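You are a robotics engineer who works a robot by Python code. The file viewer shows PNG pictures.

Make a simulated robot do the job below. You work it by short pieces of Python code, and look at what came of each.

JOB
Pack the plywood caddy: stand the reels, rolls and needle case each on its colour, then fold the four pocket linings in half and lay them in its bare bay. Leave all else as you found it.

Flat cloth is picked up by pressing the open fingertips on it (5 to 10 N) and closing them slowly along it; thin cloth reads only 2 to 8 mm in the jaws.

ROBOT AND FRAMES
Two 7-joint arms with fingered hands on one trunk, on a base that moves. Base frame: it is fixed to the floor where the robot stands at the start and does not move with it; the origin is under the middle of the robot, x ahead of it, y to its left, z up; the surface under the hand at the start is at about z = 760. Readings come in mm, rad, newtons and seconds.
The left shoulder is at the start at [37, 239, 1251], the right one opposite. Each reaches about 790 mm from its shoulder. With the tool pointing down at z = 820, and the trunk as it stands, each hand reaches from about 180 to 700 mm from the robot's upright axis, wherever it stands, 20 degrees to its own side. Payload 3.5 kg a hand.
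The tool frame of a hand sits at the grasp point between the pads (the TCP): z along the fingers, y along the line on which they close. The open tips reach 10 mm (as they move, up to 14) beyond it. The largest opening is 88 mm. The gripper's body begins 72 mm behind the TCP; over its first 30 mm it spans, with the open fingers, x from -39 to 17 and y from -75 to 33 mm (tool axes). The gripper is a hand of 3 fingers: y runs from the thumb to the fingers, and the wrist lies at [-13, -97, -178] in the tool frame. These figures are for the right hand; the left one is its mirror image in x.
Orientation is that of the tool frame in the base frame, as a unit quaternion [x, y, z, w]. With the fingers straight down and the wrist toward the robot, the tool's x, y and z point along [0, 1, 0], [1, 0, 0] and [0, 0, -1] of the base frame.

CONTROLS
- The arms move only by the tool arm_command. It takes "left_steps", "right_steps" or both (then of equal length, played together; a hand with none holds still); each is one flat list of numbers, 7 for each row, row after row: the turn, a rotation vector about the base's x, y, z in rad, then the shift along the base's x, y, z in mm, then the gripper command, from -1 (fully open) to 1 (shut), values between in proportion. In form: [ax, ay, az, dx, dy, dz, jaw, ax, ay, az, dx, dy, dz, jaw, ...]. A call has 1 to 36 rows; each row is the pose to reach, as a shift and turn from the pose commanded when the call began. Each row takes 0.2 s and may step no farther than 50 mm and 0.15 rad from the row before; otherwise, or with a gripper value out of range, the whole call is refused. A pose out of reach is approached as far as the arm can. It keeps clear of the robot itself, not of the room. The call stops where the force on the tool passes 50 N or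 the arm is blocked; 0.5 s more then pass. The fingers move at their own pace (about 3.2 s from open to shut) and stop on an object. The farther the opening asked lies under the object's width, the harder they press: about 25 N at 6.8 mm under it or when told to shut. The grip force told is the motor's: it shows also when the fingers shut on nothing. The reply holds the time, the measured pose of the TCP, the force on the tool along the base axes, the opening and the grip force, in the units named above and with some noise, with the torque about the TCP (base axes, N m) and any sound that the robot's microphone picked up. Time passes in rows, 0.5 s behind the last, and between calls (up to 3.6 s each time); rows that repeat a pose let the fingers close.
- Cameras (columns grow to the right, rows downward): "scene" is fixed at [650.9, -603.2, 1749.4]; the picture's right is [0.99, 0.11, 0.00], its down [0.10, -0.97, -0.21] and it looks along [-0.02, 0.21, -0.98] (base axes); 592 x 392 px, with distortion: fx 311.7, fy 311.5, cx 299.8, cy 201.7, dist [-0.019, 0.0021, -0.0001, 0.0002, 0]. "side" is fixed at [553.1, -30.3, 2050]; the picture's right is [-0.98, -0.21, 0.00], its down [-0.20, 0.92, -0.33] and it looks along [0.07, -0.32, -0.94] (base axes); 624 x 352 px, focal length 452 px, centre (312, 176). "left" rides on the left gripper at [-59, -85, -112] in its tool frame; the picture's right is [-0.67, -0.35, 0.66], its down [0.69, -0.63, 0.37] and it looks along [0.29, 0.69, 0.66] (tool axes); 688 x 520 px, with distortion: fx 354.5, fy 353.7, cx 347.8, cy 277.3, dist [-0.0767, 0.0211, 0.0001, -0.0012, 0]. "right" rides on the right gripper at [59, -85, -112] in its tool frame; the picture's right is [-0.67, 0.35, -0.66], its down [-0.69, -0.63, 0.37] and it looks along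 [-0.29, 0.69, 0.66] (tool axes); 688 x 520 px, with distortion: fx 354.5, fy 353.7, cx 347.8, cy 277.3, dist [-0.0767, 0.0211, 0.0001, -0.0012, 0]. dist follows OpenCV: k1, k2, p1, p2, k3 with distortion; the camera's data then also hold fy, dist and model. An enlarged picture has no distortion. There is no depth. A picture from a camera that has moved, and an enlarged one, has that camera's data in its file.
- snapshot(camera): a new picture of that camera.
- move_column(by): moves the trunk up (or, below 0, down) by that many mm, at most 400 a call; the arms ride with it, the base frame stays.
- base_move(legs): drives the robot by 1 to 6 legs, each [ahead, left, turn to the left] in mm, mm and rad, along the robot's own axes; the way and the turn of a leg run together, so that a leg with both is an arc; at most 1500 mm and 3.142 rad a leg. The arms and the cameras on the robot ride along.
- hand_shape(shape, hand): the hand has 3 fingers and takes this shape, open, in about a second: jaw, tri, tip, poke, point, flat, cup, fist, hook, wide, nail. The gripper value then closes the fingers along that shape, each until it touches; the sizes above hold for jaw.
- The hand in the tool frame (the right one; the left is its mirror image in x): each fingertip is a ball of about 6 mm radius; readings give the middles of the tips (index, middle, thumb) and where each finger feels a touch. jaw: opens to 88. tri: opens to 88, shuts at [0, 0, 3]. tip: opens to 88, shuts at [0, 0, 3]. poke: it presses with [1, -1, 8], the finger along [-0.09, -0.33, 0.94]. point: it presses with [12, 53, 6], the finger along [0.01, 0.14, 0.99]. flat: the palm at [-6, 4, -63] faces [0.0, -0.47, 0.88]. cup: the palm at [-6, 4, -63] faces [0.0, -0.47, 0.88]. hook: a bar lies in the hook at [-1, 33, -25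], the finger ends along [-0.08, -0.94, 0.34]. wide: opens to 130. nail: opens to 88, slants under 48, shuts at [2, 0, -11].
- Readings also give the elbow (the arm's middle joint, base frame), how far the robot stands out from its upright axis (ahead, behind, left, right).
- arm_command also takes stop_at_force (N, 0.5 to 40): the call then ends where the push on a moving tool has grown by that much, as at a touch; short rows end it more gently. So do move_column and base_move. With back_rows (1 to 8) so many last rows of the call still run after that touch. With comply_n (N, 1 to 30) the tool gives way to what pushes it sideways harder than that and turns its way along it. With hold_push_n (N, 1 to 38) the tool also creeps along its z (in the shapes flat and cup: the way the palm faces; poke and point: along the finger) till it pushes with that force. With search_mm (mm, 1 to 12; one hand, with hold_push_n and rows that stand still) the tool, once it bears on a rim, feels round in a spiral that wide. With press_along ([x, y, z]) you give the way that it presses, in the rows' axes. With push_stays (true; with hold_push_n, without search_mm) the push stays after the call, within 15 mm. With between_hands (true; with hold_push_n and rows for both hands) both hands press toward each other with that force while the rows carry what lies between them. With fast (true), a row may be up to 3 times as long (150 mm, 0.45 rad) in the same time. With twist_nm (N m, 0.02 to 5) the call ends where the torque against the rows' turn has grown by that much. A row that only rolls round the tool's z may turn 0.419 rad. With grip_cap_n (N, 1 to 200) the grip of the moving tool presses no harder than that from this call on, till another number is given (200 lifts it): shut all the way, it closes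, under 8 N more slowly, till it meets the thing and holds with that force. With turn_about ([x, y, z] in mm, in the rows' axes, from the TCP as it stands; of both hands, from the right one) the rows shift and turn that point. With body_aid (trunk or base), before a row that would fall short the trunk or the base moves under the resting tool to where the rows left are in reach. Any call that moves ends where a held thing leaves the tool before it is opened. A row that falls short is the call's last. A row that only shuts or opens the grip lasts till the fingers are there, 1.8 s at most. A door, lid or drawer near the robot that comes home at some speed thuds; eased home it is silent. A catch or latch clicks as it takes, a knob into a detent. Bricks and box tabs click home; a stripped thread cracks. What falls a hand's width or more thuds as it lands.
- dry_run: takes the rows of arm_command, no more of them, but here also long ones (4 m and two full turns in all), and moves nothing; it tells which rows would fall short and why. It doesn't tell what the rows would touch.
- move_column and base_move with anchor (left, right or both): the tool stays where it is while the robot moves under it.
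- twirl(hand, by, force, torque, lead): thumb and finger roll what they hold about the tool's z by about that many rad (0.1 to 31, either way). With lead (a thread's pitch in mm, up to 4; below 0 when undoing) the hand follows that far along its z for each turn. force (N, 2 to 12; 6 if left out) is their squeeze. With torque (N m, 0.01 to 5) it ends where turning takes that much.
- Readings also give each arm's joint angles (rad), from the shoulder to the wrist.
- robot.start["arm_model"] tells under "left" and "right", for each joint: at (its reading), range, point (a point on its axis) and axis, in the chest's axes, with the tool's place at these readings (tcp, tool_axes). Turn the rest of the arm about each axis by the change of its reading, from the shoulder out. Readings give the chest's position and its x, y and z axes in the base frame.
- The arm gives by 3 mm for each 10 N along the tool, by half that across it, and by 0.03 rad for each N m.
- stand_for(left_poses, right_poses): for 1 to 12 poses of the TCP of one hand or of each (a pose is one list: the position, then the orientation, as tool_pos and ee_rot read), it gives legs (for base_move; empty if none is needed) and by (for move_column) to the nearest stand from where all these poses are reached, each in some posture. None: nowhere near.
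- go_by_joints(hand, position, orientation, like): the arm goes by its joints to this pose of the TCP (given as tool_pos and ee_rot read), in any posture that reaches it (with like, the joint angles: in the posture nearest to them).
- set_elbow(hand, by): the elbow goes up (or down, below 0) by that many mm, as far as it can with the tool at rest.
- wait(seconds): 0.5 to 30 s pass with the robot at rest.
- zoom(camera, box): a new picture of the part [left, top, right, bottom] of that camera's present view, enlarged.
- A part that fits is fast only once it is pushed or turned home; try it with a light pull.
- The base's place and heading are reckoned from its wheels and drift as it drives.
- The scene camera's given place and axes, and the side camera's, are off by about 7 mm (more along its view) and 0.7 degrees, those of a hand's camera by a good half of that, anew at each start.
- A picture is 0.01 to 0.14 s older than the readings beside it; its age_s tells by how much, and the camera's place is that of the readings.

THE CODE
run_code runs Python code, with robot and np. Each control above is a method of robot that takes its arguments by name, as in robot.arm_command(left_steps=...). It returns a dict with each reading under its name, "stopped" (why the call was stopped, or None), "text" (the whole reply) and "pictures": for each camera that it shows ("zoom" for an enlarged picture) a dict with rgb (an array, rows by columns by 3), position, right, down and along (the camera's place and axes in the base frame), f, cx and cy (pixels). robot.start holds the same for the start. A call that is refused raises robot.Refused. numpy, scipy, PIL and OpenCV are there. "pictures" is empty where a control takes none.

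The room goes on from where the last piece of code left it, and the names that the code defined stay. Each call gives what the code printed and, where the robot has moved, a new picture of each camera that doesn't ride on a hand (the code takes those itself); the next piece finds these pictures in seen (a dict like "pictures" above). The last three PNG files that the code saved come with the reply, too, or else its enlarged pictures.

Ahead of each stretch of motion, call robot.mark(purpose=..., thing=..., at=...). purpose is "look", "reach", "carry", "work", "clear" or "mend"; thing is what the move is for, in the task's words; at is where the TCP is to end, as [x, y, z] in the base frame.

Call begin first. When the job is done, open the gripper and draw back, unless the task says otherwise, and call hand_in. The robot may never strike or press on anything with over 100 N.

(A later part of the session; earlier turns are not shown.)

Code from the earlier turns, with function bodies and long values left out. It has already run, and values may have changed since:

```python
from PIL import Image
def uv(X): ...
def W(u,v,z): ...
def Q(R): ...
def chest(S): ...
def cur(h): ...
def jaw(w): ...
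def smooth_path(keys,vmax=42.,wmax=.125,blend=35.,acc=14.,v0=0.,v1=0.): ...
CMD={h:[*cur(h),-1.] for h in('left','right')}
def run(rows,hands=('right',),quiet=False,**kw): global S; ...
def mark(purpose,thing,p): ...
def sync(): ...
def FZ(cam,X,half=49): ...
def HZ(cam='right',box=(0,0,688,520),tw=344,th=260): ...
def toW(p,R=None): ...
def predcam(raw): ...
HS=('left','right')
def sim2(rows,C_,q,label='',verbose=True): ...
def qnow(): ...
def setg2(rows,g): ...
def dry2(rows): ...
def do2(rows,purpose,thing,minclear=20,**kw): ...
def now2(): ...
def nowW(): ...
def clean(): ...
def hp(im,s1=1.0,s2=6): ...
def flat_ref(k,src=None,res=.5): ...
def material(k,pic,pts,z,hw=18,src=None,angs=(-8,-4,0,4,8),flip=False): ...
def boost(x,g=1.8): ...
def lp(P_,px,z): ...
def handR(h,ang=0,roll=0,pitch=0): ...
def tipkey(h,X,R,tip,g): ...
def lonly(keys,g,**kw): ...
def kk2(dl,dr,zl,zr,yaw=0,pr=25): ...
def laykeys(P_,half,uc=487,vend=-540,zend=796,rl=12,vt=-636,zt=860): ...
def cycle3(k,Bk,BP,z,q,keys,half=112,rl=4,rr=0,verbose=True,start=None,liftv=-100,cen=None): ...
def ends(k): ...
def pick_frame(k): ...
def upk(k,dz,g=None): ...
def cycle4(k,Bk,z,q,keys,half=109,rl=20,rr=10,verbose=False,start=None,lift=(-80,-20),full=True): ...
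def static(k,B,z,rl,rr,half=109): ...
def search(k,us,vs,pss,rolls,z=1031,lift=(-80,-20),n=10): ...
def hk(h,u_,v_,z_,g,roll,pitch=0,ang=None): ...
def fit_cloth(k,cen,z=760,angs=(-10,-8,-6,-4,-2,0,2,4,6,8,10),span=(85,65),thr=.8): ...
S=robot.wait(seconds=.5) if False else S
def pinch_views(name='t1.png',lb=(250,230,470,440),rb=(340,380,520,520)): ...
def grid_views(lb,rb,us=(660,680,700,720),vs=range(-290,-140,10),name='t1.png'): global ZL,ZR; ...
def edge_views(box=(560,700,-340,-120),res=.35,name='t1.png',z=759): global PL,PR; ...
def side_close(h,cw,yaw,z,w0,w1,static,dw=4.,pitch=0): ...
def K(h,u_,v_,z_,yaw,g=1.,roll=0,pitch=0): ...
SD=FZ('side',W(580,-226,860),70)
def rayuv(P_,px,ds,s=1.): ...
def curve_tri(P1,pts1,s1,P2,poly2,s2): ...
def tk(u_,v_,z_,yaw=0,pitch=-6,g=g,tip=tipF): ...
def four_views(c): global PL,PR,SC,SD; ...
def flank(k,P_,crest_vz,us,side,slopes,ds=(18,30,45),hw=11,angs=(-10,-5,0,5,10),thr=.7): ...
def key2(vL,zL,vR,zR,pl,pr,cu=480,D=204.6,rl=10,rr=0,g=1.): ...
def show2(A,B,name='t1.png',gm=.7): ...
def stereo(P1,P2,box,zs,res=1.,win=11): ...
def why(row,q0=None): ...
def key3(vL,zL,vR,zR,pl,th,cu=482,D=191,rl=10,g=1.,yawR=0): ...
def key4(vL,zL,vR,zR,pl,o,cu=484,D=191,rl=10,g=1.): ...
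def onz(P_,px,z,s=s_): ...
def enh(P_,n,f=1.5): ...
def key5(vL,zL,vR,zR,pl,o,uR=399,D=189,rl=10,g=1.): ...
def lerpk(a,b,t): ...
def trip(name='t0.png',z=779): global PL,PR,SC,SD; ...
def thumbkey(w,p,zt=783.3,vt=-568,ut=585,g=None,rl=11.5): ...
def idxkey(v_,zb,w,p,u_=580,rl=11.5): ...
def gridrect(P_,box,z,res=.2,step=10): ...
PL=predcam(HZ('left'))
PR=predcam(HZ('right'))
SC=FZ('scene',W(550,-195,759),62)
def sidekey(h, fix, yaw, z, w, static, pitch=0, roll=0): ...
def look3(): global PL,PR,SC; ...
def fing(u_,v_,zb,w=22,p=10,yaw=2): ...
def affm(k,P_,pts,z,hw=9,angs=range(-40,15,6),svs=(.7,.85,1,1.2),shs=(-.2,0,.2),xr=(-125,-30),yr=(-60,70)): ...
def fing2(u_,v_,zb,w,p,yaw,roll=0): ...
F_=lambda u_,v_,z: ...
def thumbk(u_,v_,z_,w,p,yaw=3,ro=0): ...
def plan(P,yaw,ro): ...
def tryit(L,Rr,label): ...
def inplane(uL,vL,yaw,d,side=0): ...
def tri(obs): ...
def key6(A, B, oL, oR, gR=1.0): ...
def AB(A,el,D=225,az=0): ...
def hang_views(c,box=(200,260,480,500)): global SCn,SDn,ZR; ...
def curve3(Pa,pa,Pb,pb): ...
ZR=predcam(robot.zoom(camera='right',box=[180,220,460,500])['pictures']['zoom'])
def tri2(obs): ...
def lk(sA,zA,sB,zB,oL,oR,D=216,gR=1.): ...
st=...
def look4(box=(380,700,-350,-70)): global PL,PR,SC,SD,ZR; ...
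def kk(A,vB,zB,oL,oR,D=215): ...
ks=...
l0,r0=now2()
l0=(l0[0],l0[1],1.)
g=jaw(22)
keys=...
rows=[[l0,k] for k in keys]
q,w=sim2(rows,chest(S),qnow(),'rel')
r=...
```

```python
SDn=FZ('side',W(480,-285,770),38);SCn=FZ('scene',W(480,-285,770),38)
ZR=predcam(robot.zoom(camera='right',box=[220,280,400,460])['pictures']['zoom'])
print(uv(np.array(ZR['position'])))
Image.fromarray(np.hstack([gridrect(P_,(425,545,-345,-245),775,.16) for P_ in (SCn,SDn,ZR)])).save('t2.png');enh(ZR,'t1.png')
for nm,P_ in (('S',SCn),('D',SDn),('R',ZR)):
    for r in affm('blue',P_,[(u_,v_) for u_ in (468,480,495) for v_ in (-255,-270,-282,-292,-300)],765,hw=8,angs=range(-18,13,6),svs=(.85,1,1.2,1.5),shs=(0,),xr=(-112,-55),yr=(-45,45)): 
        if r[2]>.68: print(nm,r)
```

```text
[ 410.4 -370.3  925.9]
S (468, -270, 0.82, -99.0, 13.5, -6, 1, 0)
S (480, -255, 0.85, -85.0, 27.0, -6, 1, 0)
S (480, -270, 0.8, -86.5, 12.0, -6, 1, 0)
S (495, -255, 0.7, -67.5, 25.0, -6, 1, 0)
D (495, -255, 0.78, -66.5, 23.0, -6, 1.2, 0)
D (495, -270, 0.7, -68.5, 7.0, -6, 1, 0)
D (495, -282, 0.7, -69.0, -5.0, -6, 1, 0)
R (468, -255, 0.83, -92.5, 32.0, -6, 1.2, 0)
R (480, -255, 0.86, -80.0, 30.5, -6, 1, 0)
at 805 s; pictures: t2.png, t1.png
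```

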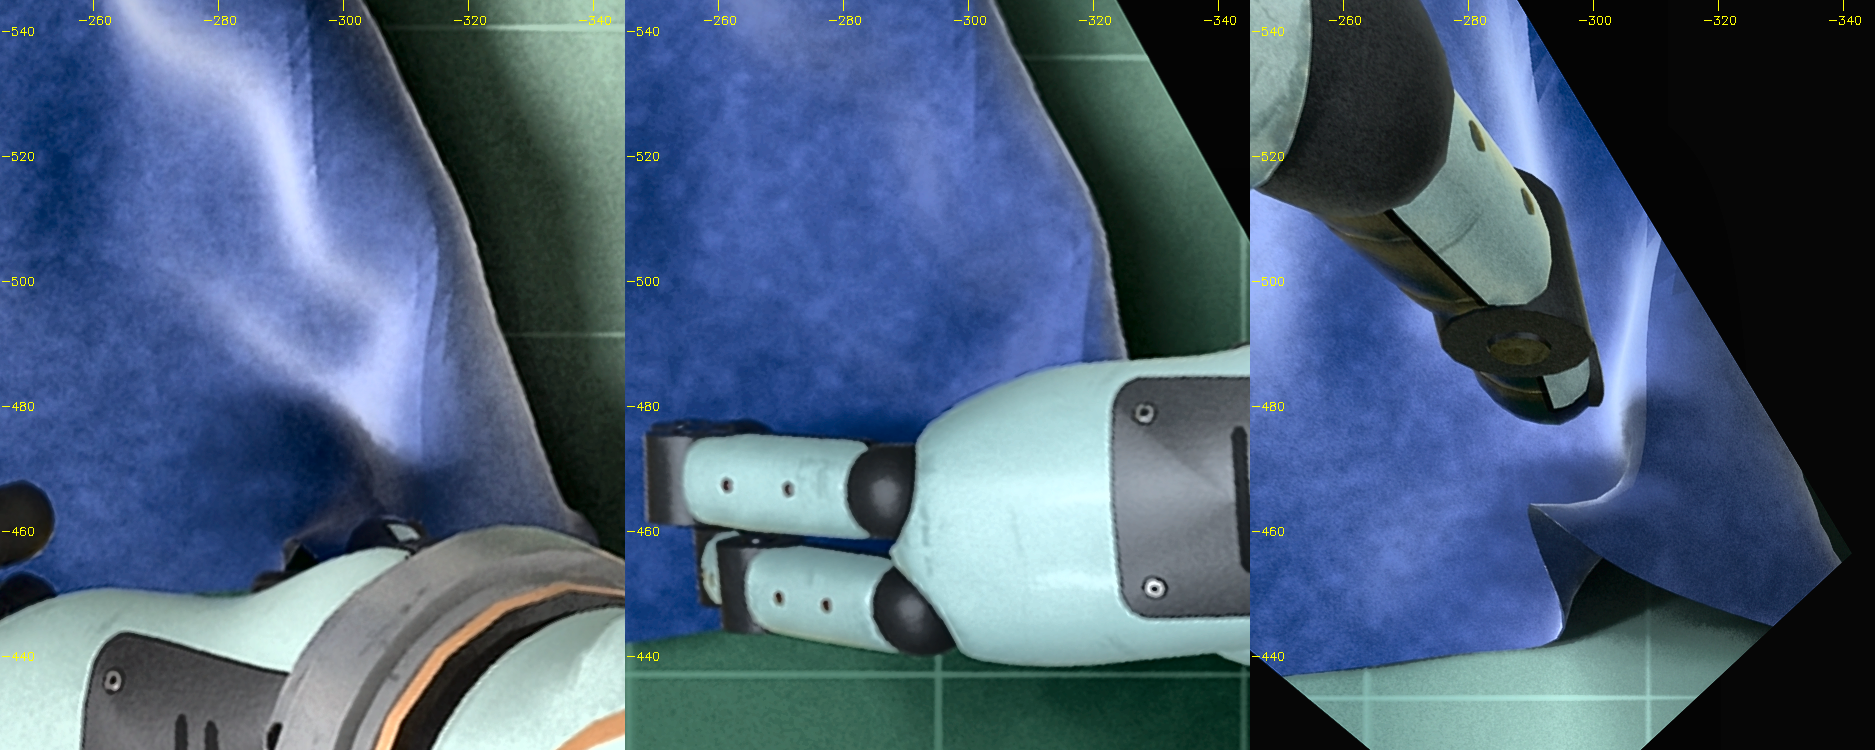

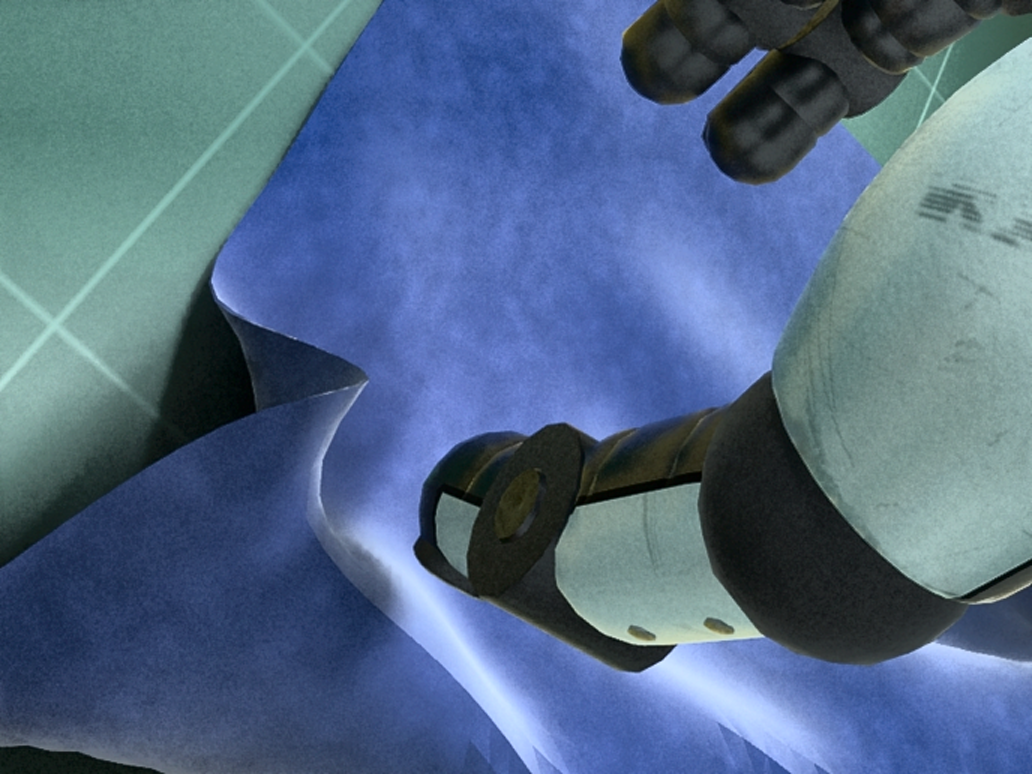

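```python
sync();l0,r0=now2();l0=(l0[0],l0[1],1.)
cw=(472.5,-280.5);yaw=6;g=jaw(35)
k1=K('right',*cw,795,yaw,g);rows=[[lerpk(r0,k1,.5)],[k1],[K('right',*cw,785,yaw,g)],[K('right',*cw,778,yaw,g)]]
rows=[[(k[0][0],k[0][1],g)] for k in rows]
rows2=[[K('right',*cw,z,yaw,g)] for z in (774.5,772,770,768.5,767.3,766.5)]
if dry2([[l0,k[0]] for k in rows+rows2]):
    mark('reach','blue pocket lining',rows2[-1][0][0]);r=run(rows+rows2[:5],('right',))
def look5(box=(420,700,-350,-160)):
    global PL,PR,SC,SD,ZR
    c=W((box[0]+box[1])/2,(box[2]+box[3])/2,770)
    PR=predcam(HZ('right'));SC=FZ('scene',c,62);SD=FZ('side',c,66)
    Image.fromarray(np.hstack([gridrect(P_,box,759,.34) for P_ in (SC,SD,PR)])).save('t2.png')
    ZR=predcam(robot.zoom(camera='right',box=[210,230,460,470])['pictures']['zoom']);enh(ZR,'t1.png')
    for h in HS:
        p,R=toW(*cur(h));print(h,uv(p),[uv(p+R@np.array(t)).round(1).tolist() for t in S[h+'_fingertips']])
look5()
```

```text
t=807.1 stopped=None
 right tcp(uvz) [ 470.7 -289.6  770.2] cmd [ 470.6 -290.6  768.4] F(uvz) [ 1.4 -0.6  3.8] gap 33.6 grip 0.1 elbow [ 209.8 -451.9  987. ] q [1.773, 0.017, -1.302, 0.784, 2.538, -1.571, -0.958] tips [[4.3, 23.3, 4.2], [-8.3, 23.4, 2.9], [-0.7, -23.7, 2.9]]
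  >> right joints allow a turn about the tool's z of: [1.047, -0.175]
left [ 646.5 -244.5  822.2] [[641.3, -243.6, 817.3], [656.7, -246.5, 818.8], [648.8, -234.7, 818.3]]
right [ 472.5 -279.5  769.1] [[465.9, -256.8, 765.0], [478.5, -255.4, 766.2], [475.6, -303.0, 766.2]]
at 807 s; pictures: scene, side, t2.png, t1.png
```

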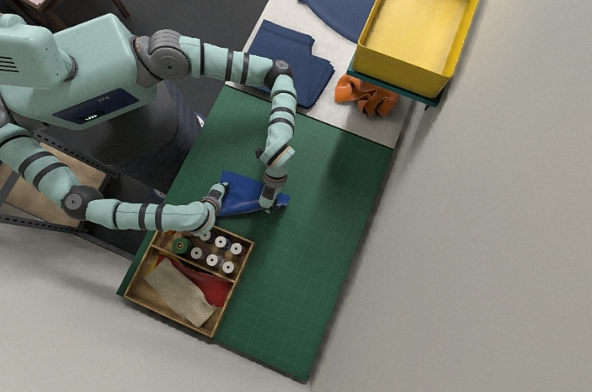

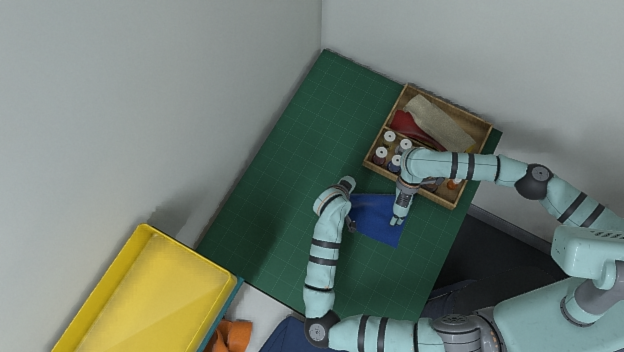

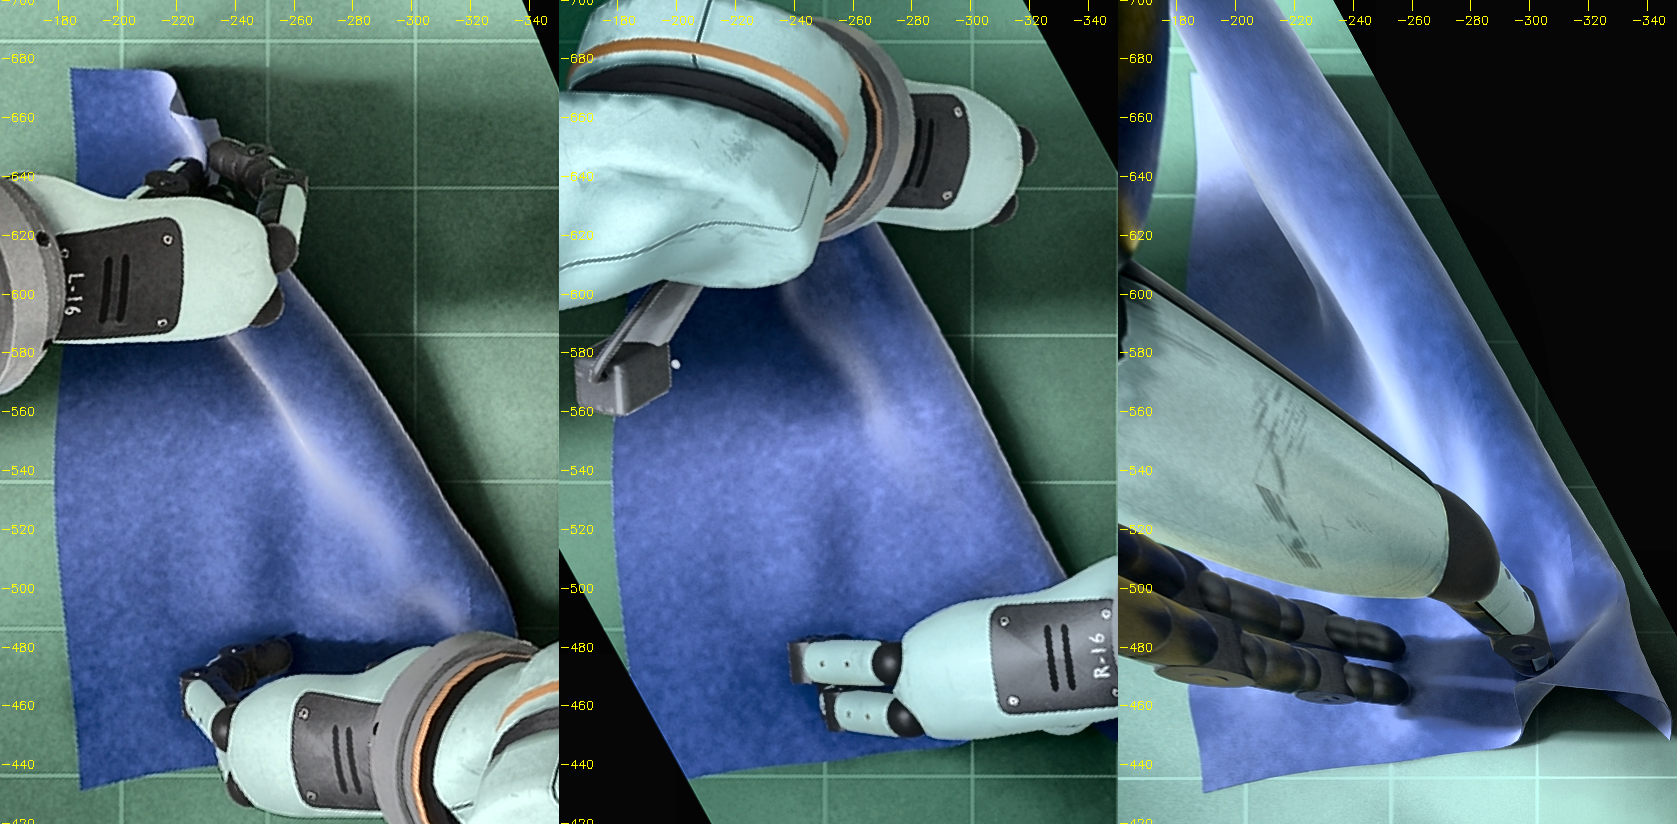

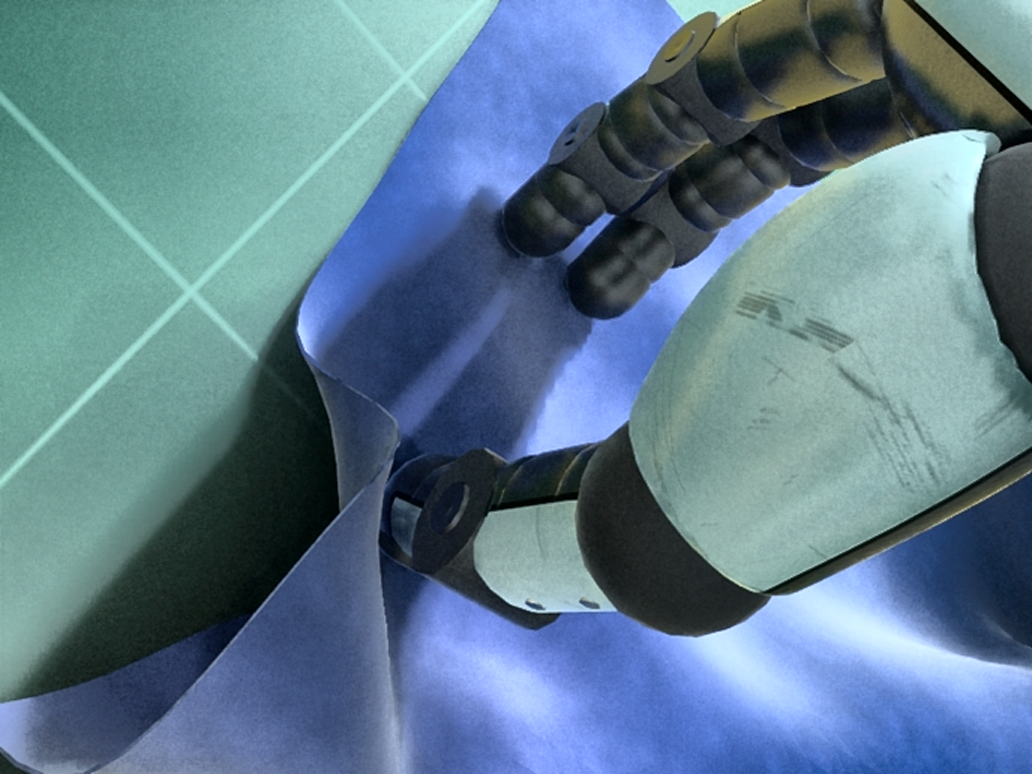

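```python
sync();l0,r0=now2()
rows=[[(r0[0],r0[1],jaw(35))]]*2+[[(r0[0],r0[1],jaw(15))]]*5
r=run(rows,('right',),hold_push_n=8)
look5()
```

```text
t=809.8 stopped=None
 right tcp(uvz) [ 471.1 -288.6  769.5] cmd [ 471.1 -288.6  769.5] F(uvz) [0.3 1.8 9.7] gap 8.8 grip 0.2 elbow [ 210.2 -449.7  986. ] q [1.772, 0.01, -1.299, 0.77, 2.539, -1.576, -0.962] tips [[5.3, 8.8, 3.3], [-9.0, 9.2, 3.6], [1.5, -9.4, 1.9]]
  >> left_mean force: [0.07, -1.06, -1.08]
  >> right_mean force: [1.09, 1.19, 7.46]
  >> right joints allow a turn about the tool's z of: [1.047, -0.175]
left [ 646.4 -244.4  822.3] [[641.2, -243.5, 817.4], [656.6, -246.5, 818.9], [648.6, -234.6, 818.4]]
right [ 473.  -278.5  768.4] [[466.8, -270.3, 765.2], [481.0, -268.5, 764.8], [472.4, -288.0, 766.5]]
at 810 s; pictures: scene, side, t2.png, t1.png
```

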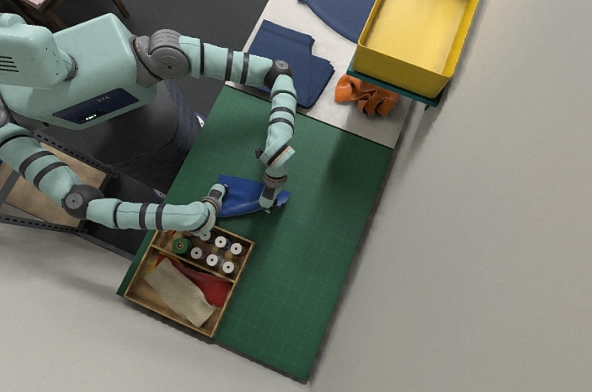

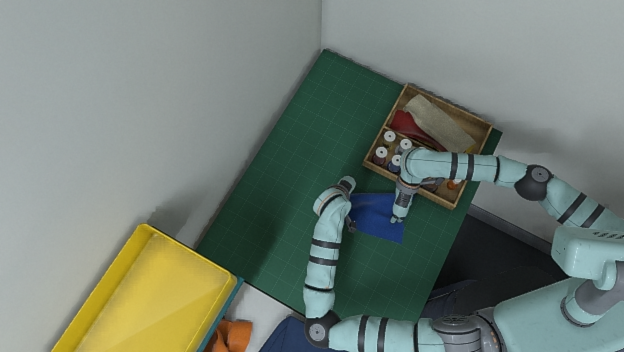

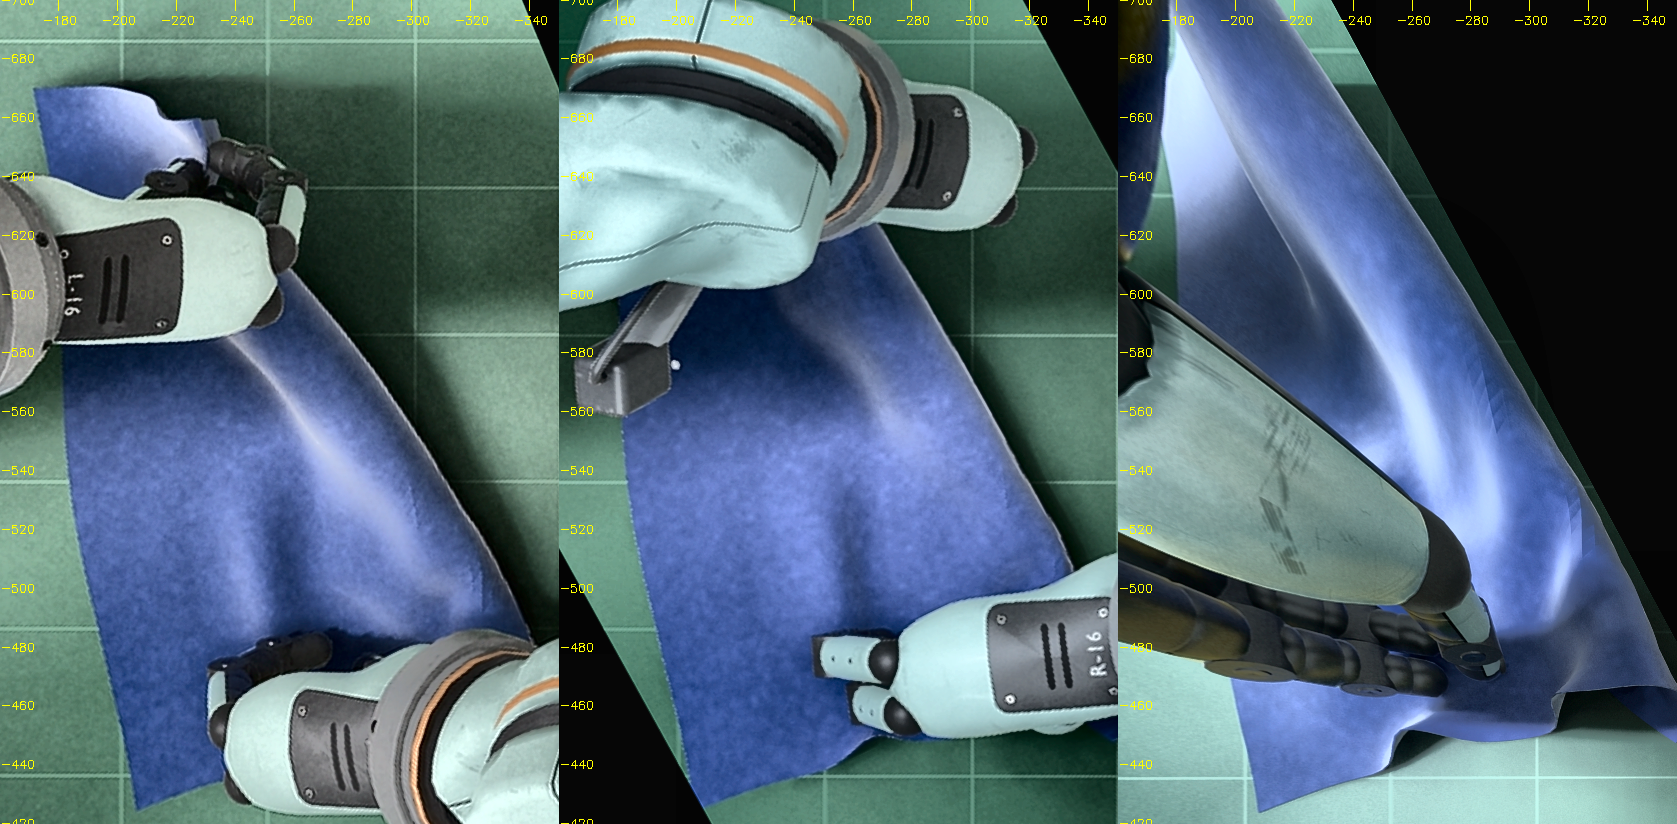

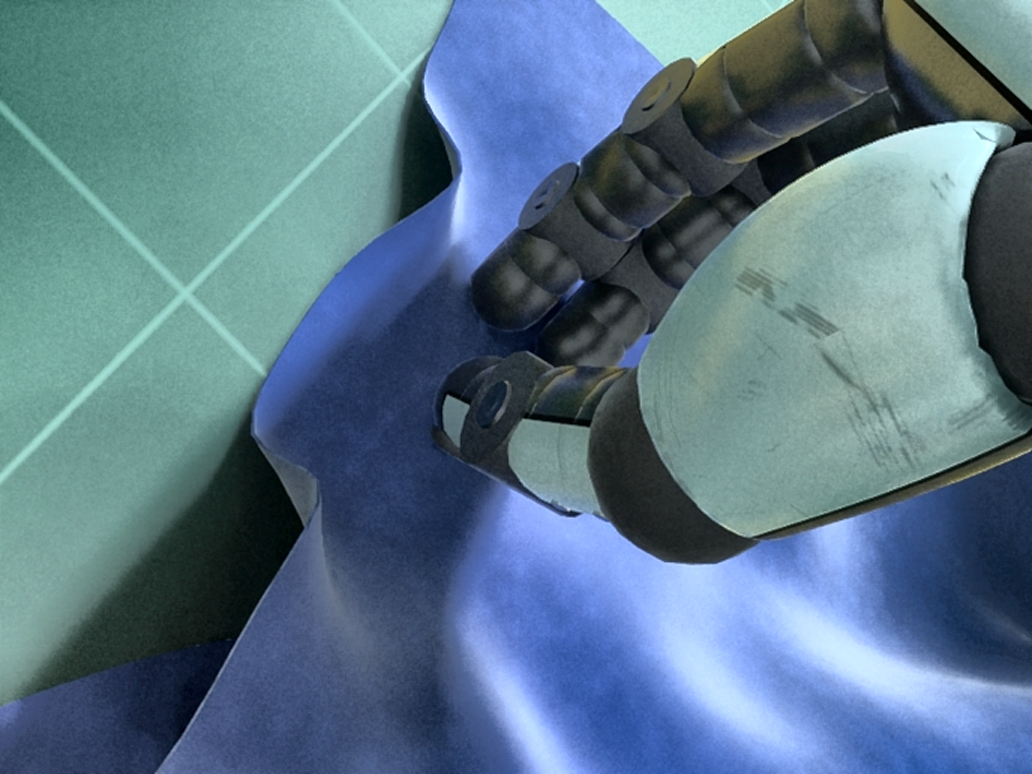

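```python
sync();l0,r0=now2();l0=(l0[0],l0[1],1.)
g=jaw(52)
keys=[upk(r0,5,jaw(15)),K('right',473,-279,782,6,g,0,1),K('right',473,-281,792,7,g,0,2),K('right',473.5,-284,799,7,g,0,3),K('right',474,-287,802,8,g,0,3),K('right',474,-289,802,8,g,0,3),K('right',474,-291,802,8,g,0,3),K('right',474,-292,802,8,g,0,3),K('right',474,-292,802,8,g,0,3)]
rows=[[l0,k] for k in keys]
q,w=sim2(rows,chest(S),qnow(),'up')
if w[0]>15 and dry2(rows):
    mark('mend','blue pocket lining',keys[-1][0]);r=run([[k] for k in keys],('right',))
print(S['right_wrist_torque'],S['right_wrist_force']);T0=np.array(S['right_wrist_torque']);F0=np.array(S['right_wrist_force'])
look5()
SDn=FZ('side',W(480,-295,770),38);SCn=FZ('scene',W(480,-295,770),38)
Image.fromarray(np.hstack([gridrect(P_,(425,545,-355,-245),772,.18) for P_ in (SCn,SDn,ZR)])).save('t0.png')
for nm,P_ in (('S',SCn),('D',SDn),('R',ZR)):
    for r in affm('blue',P_,[(u_,v_) for u_ in (470,482,495) for v_ in (-262,-276,-290,-302)],762,hw=8,angs=range(-24,7,6),svs=(.85,1,1.2),shs=(0,),xr=(-112,-55),yr=(-45,55)): 
        if r[2]>.7: print(nm,r)
```

```text
up       n 9 cl 41 self 87 mg 0.29 er 0.0 sg 0.68 v 0.03 L [0.68, 1.19, -0.15, 1.82, 1.78, -1.43, -0.08] [527.  95. 924.] R [1.84, 0.05, -1.29, 0.8, 2.58, -1.66, -0.92] [ 216. -455. 1009.]
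t=812.3 stopped=None
 right tcp(uvz) [ 471.2 -304.4  799.1] cmd [ 471.8 -302.1  803.1] F(uvz) [ 1.   0.7 -0.4] gap 50.8 grip 0.1 elbow [ 210.3 -457.  1007. ] q [1.831, 0.049, -1.283, 0.81, 2.553, -1.655, -0.916] tips [[5.6, 30.7, 2.9], [-8.8, 31.5, 2.9], [-1.1, -33.3, 3.4]]
  >> right joints allow a turn about the tool's z of: [1.047, -0.175]
[0.04, 0.09, 0.2] [1.2, 0.4, -0.4]
left [ 646.8 -244.7  822. ] [[641.6, -243.8, 817.1], [657.0, -246.8, 818.6], [649.1, -234.9, 818.1]]
right [ 473.5 -294.3  798. ] [[463.6, -264.9, 793.4], [477.8, -262.0, 793.4], [479.3, -327.2, 796.4]]
D (495, -262, 0.73, -67.0, 25.5, -12, 1.2, 0)
D (495, -276, 0.73, -70.0, 9.0, -12, 1, 0)
D (495, -290, 0.73, -71.5, -4.5, -6, 1, 0)
R (482, -262, 0.76, -80.5, 28.5, -12, 1, 0)
at 812 s; pictures: scene, side, t2.png, t1.png, t0.png
```

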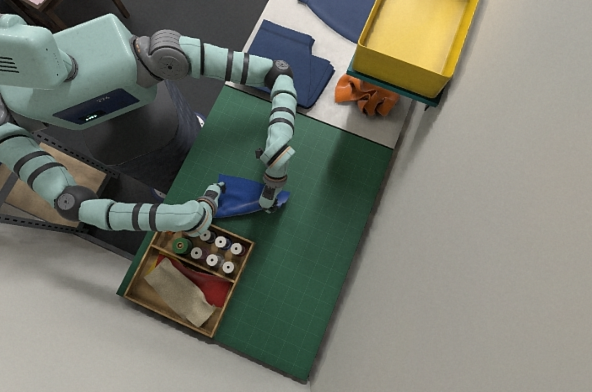

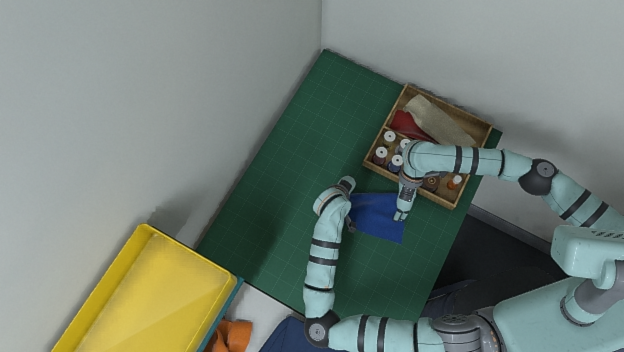

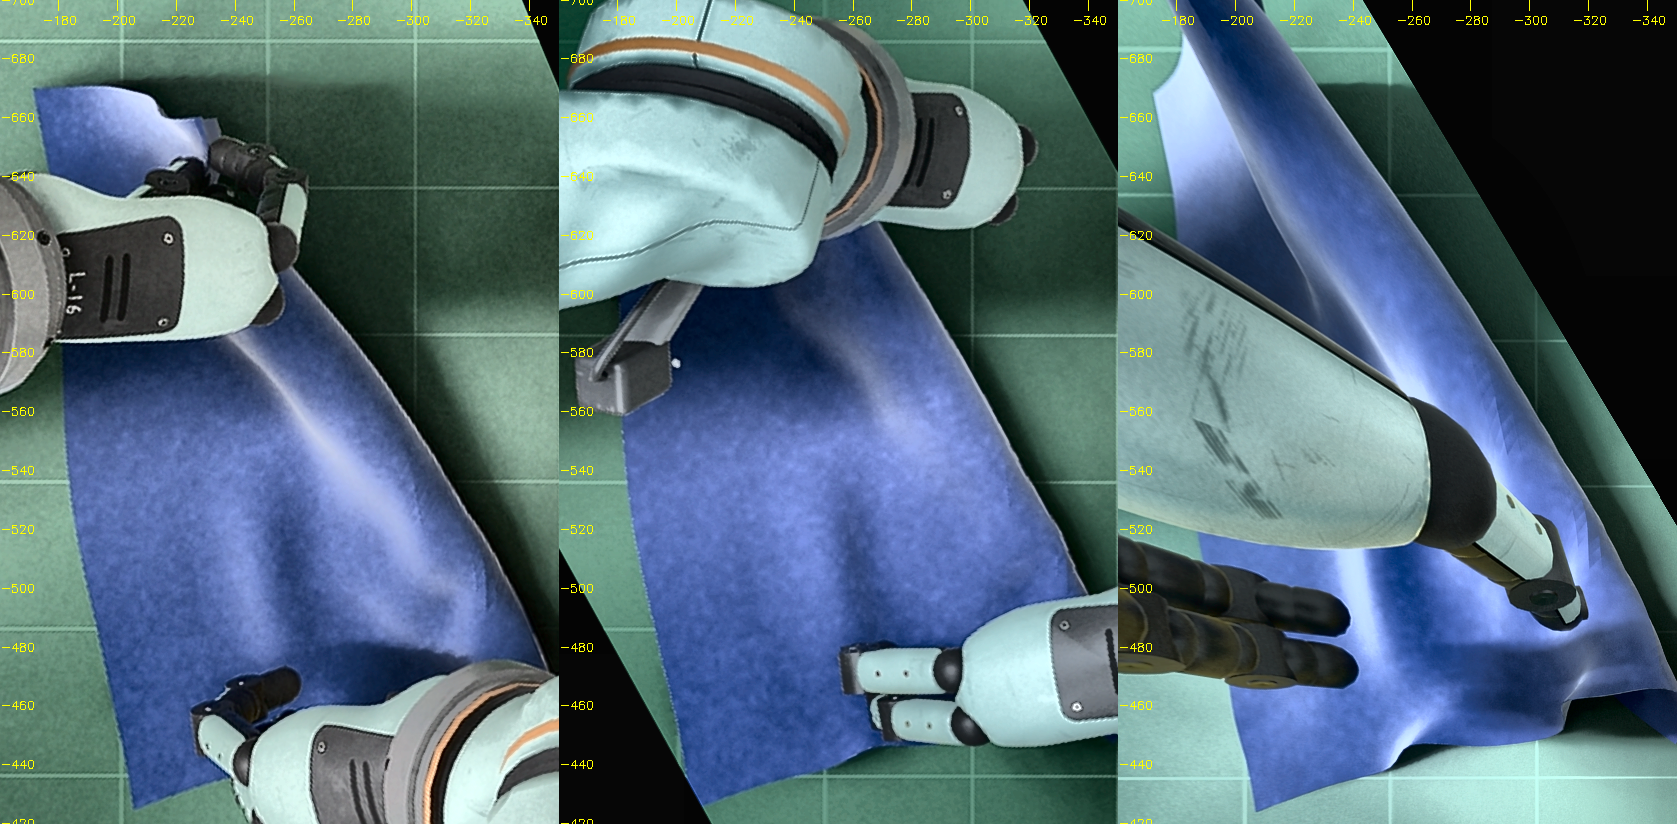

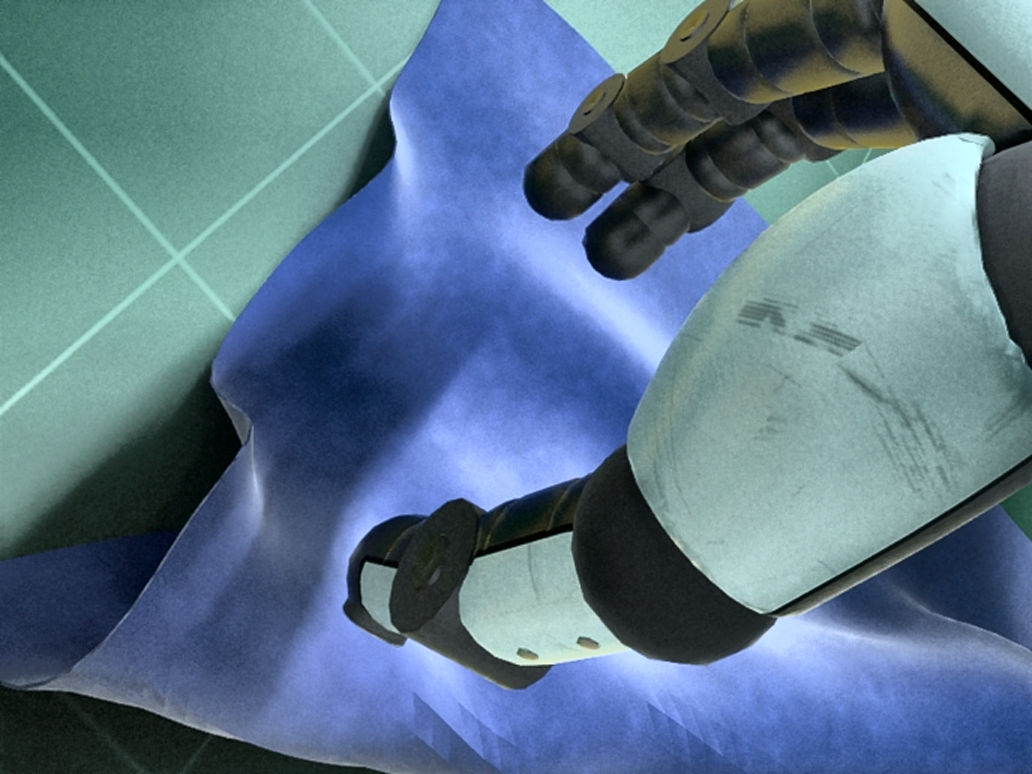

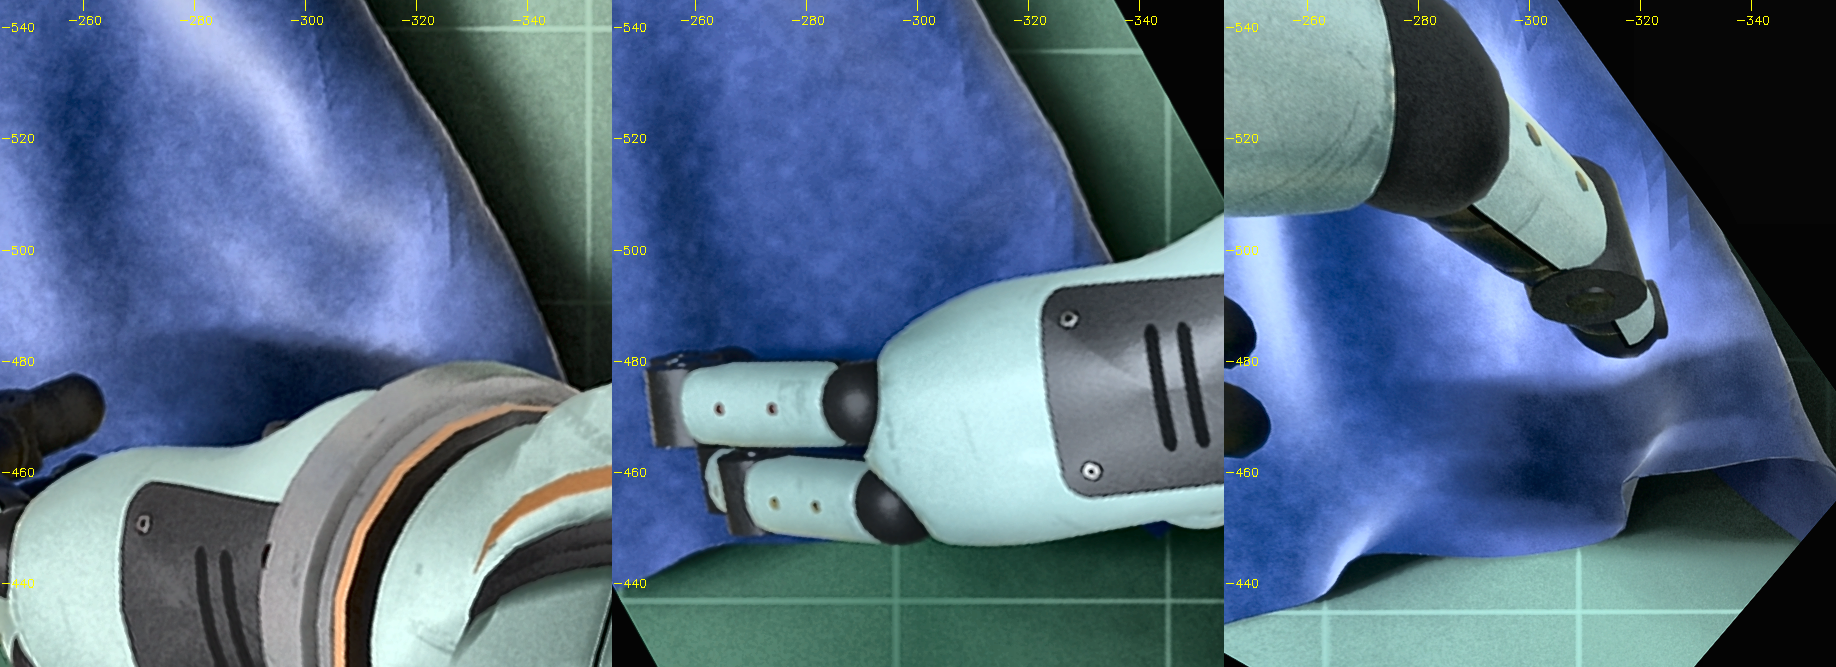

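```python
sync();l0,r0=now2();l0=(l0[0],l0[1],1.)
cw=(474,-291.5);yaw=9;g=jaw(44)
rows=[[K('right',*cw,z,yaw,g,0,p_)] for z,p_ in ((793,1),(785,-1),(779,-2.5),(775,-2.5),(772,-2.5),(770,-2.5),(768.3,-2.5),(767.2,-2.5))]
q,w=sim2([[l0,k[0]] for k in rows],chest(S),qnow(),'dn')
if w[0]>8 and dry2([[l0,k[0]] for k in rows]):
    mark('reach','blue pocket lining',rows[-1][0][0]);r=run(rows,('right',))
    print(S.get('right_touch'),np.array(S['right_wrist_torque'])-T0,np.array(S['right_wrist_force'])-F0)
    look5()
```

```text
dn       n 8 cl 28 self 90 mg 0.26 er 0.0 sg 0.68 v 0.05 L [0.68, 1.19, -0.15, 1.82, 1.78, -1.43, -0.08] [528.  95. 924.] R [1.75, -0.01, -1.25, 0.67, 2.59, -1.69, -1.04] [ 216. -444.  980.]
t=814.3 stopped=None
 right tcp(uvz) [ 471.6 -301.5  770.8] cmd [ 471.8 -301.6  768.3] F(uvz) [-0.4 -0.   7.8] gap 43.4 grip 0.1 elbow [ 212.1 -441.8  979. ] q [1.747, -0.024, -1.199, 0.656, 2.552, -1.726, -1.011] tips [[5.2, 26.9, 3.2], [-8.9, 28.1, 2.9], [-0.3, -27.7, 1.8]]
  >> right joints allow a turn about the tool's z of: [1.047, 0.0]
None [-0.3 -0.1 -0.3] [-1.6 -0.3  8.2]
left [ 646.5 -244.4  822.1] [[641.2, -243.5, 817.2], [656.7, -246.4, 818.7], [648.7, -234.6, 818.2]]
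right [ 473.8 -291.4  769.7] [[464.4, -265.6, 767.6], [478.1, -262.2, 767.9], [478.5, -318.6, 766.8]]
at 814 s; pictures: scene, side, t2.png, t1.png
```

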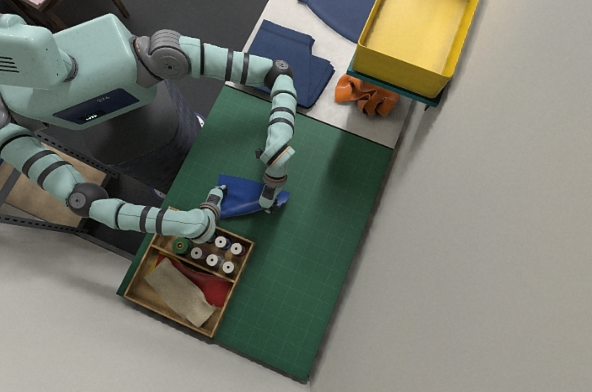

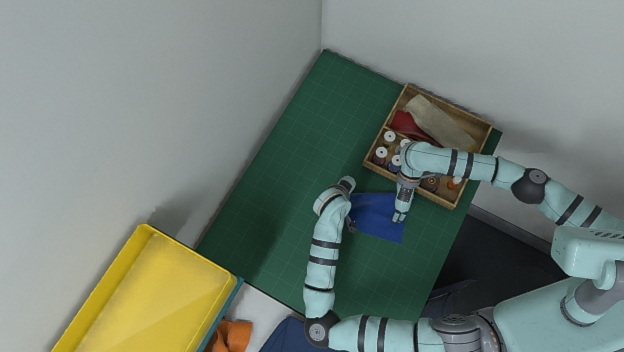

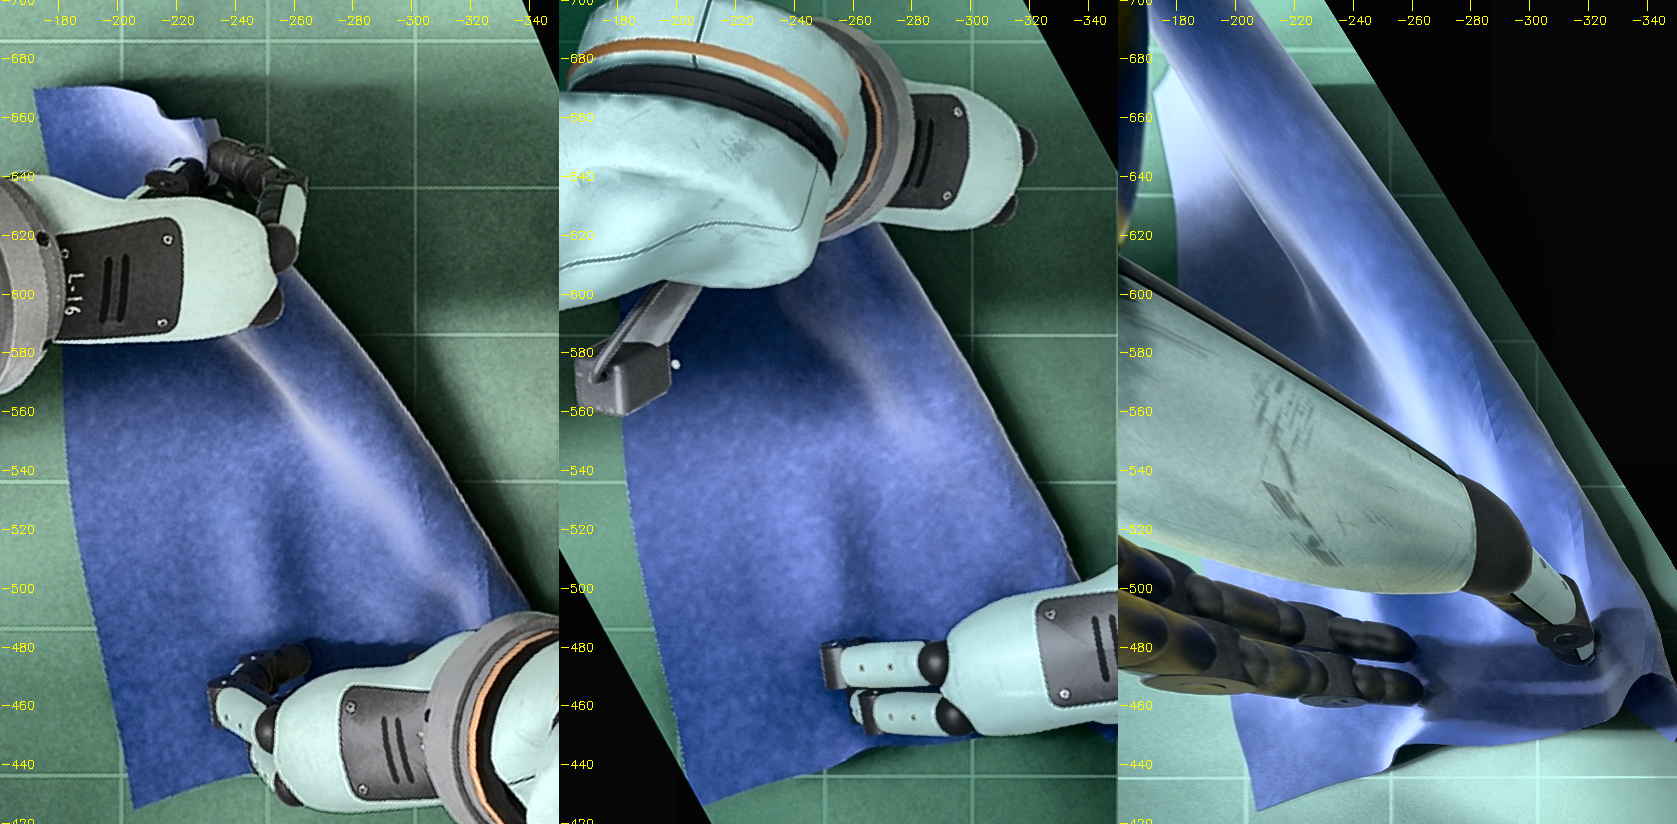

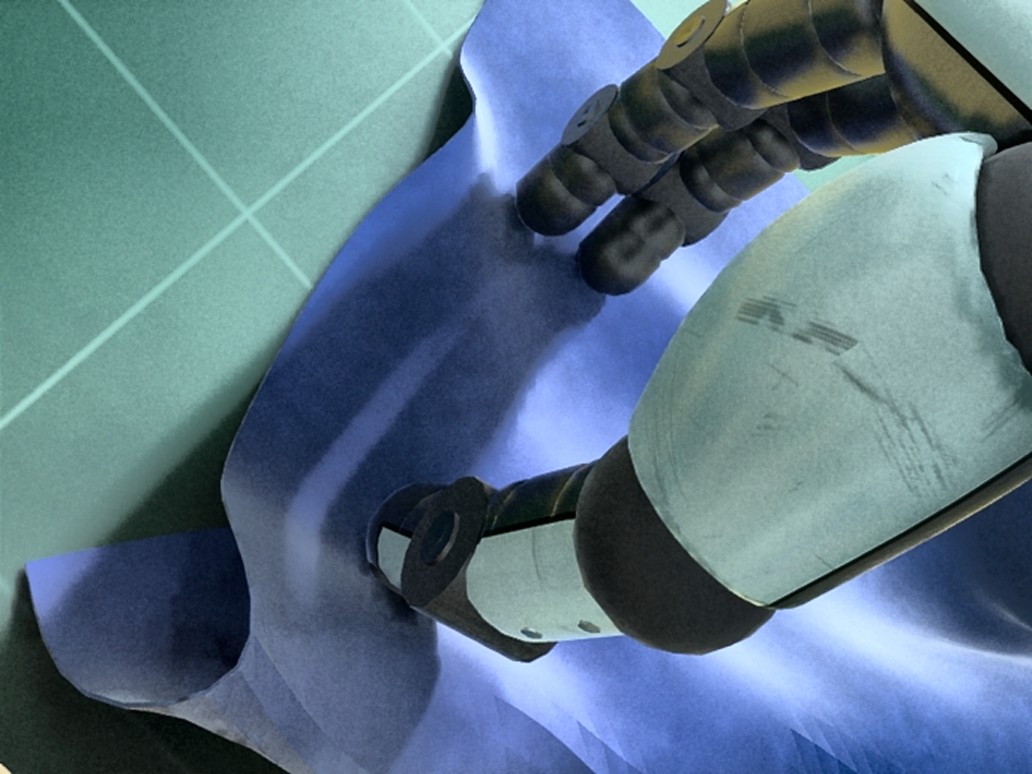

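```python
r0=tuple(CMD['right']);l0=(*cur('left'),1.);CMD['left']=list(l0)
tip=np.array([0,-28,2.]);Rn=K('right',0,0,0,9,1,0,0.0)[1]@np.linalg.inv(K('right',0,0,0,9,1,0,-2.5)[1])@r0[1]
r1=(r0[0]+r0[1]@tip-Rn@tip-np.array([0,0,.3]),Rn,jaw(44))
lA=K('left',645,-248,843,3,1.,22,0)
rows=[[lerpk(l0,lA,a),lerpk(r0,r1,b)] for a,b in ((.05,.5),(.15,1),(.35,1),(.6,1),(.8,1),(.93,1),(1,1))]
mark('reach','blue pocket lining',r1[0]);r=run(rows,HS)
print(S.get('right_touch'),np.array(S['right_wrist_torque'])-T0,np.array(S['right_wrist_force'])-F0)
look5()
```

```text
t=816.2 stopped=None
 left tcp(uvz) [ 643.8 -263.2  843.7] cmd [ 643.9 -263.   844.1] F(uvz) [-0.4  0.5 -1.4] gap 0.0 grip 14.1 elbow [522.5 102.5 935. ] q [0.658, 1.232, -0.147, 2.002, 1.494, -1.407, 0.188] tips [[-6.2, -0.4, 3.7], [9.4, 1.1, 5.5], [0.5, -10.0, 4.1]]
 right tcp(uvz) [ 471.5 -300.4  769.9] cmd [ 471.8 -301.5  766.8] F(uvz) [0.6 1.2 8.6] gap 44.4 grip 0.0 elbow [ 211.8 -444.   981. ] q [1.754, -0.016, -1.218, 0.702, 2.512, -1.695, -0.991] tips [[5.2, 26.9, 3.2], [-8.9, 28.1, 2.9], [0.0, -28.9, 2.1]]
  >> left joints allow a turn about the tool's z of: [3.142, -1.571]
  >> right joints allow a turn about the tool's z of: [1.047, 0.0]
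None [-0.3 -0.2 -0.2] [-0.3  0.6  9. ]
left [ 644.9 -248.2  842.6] [[640.5, -248.0, 836.9], [655.7, -248.7, 841.0], [646.4, -238.1, 839.0]]
right [ 473.7 -290.3  768.8] [[464.2, -264.6, 765.5], [477.9, -261.1, 765.8], [478.3, -318.8, 766.8]]
at 816 s; pictures: scene, side, t2.png, t1.png
```

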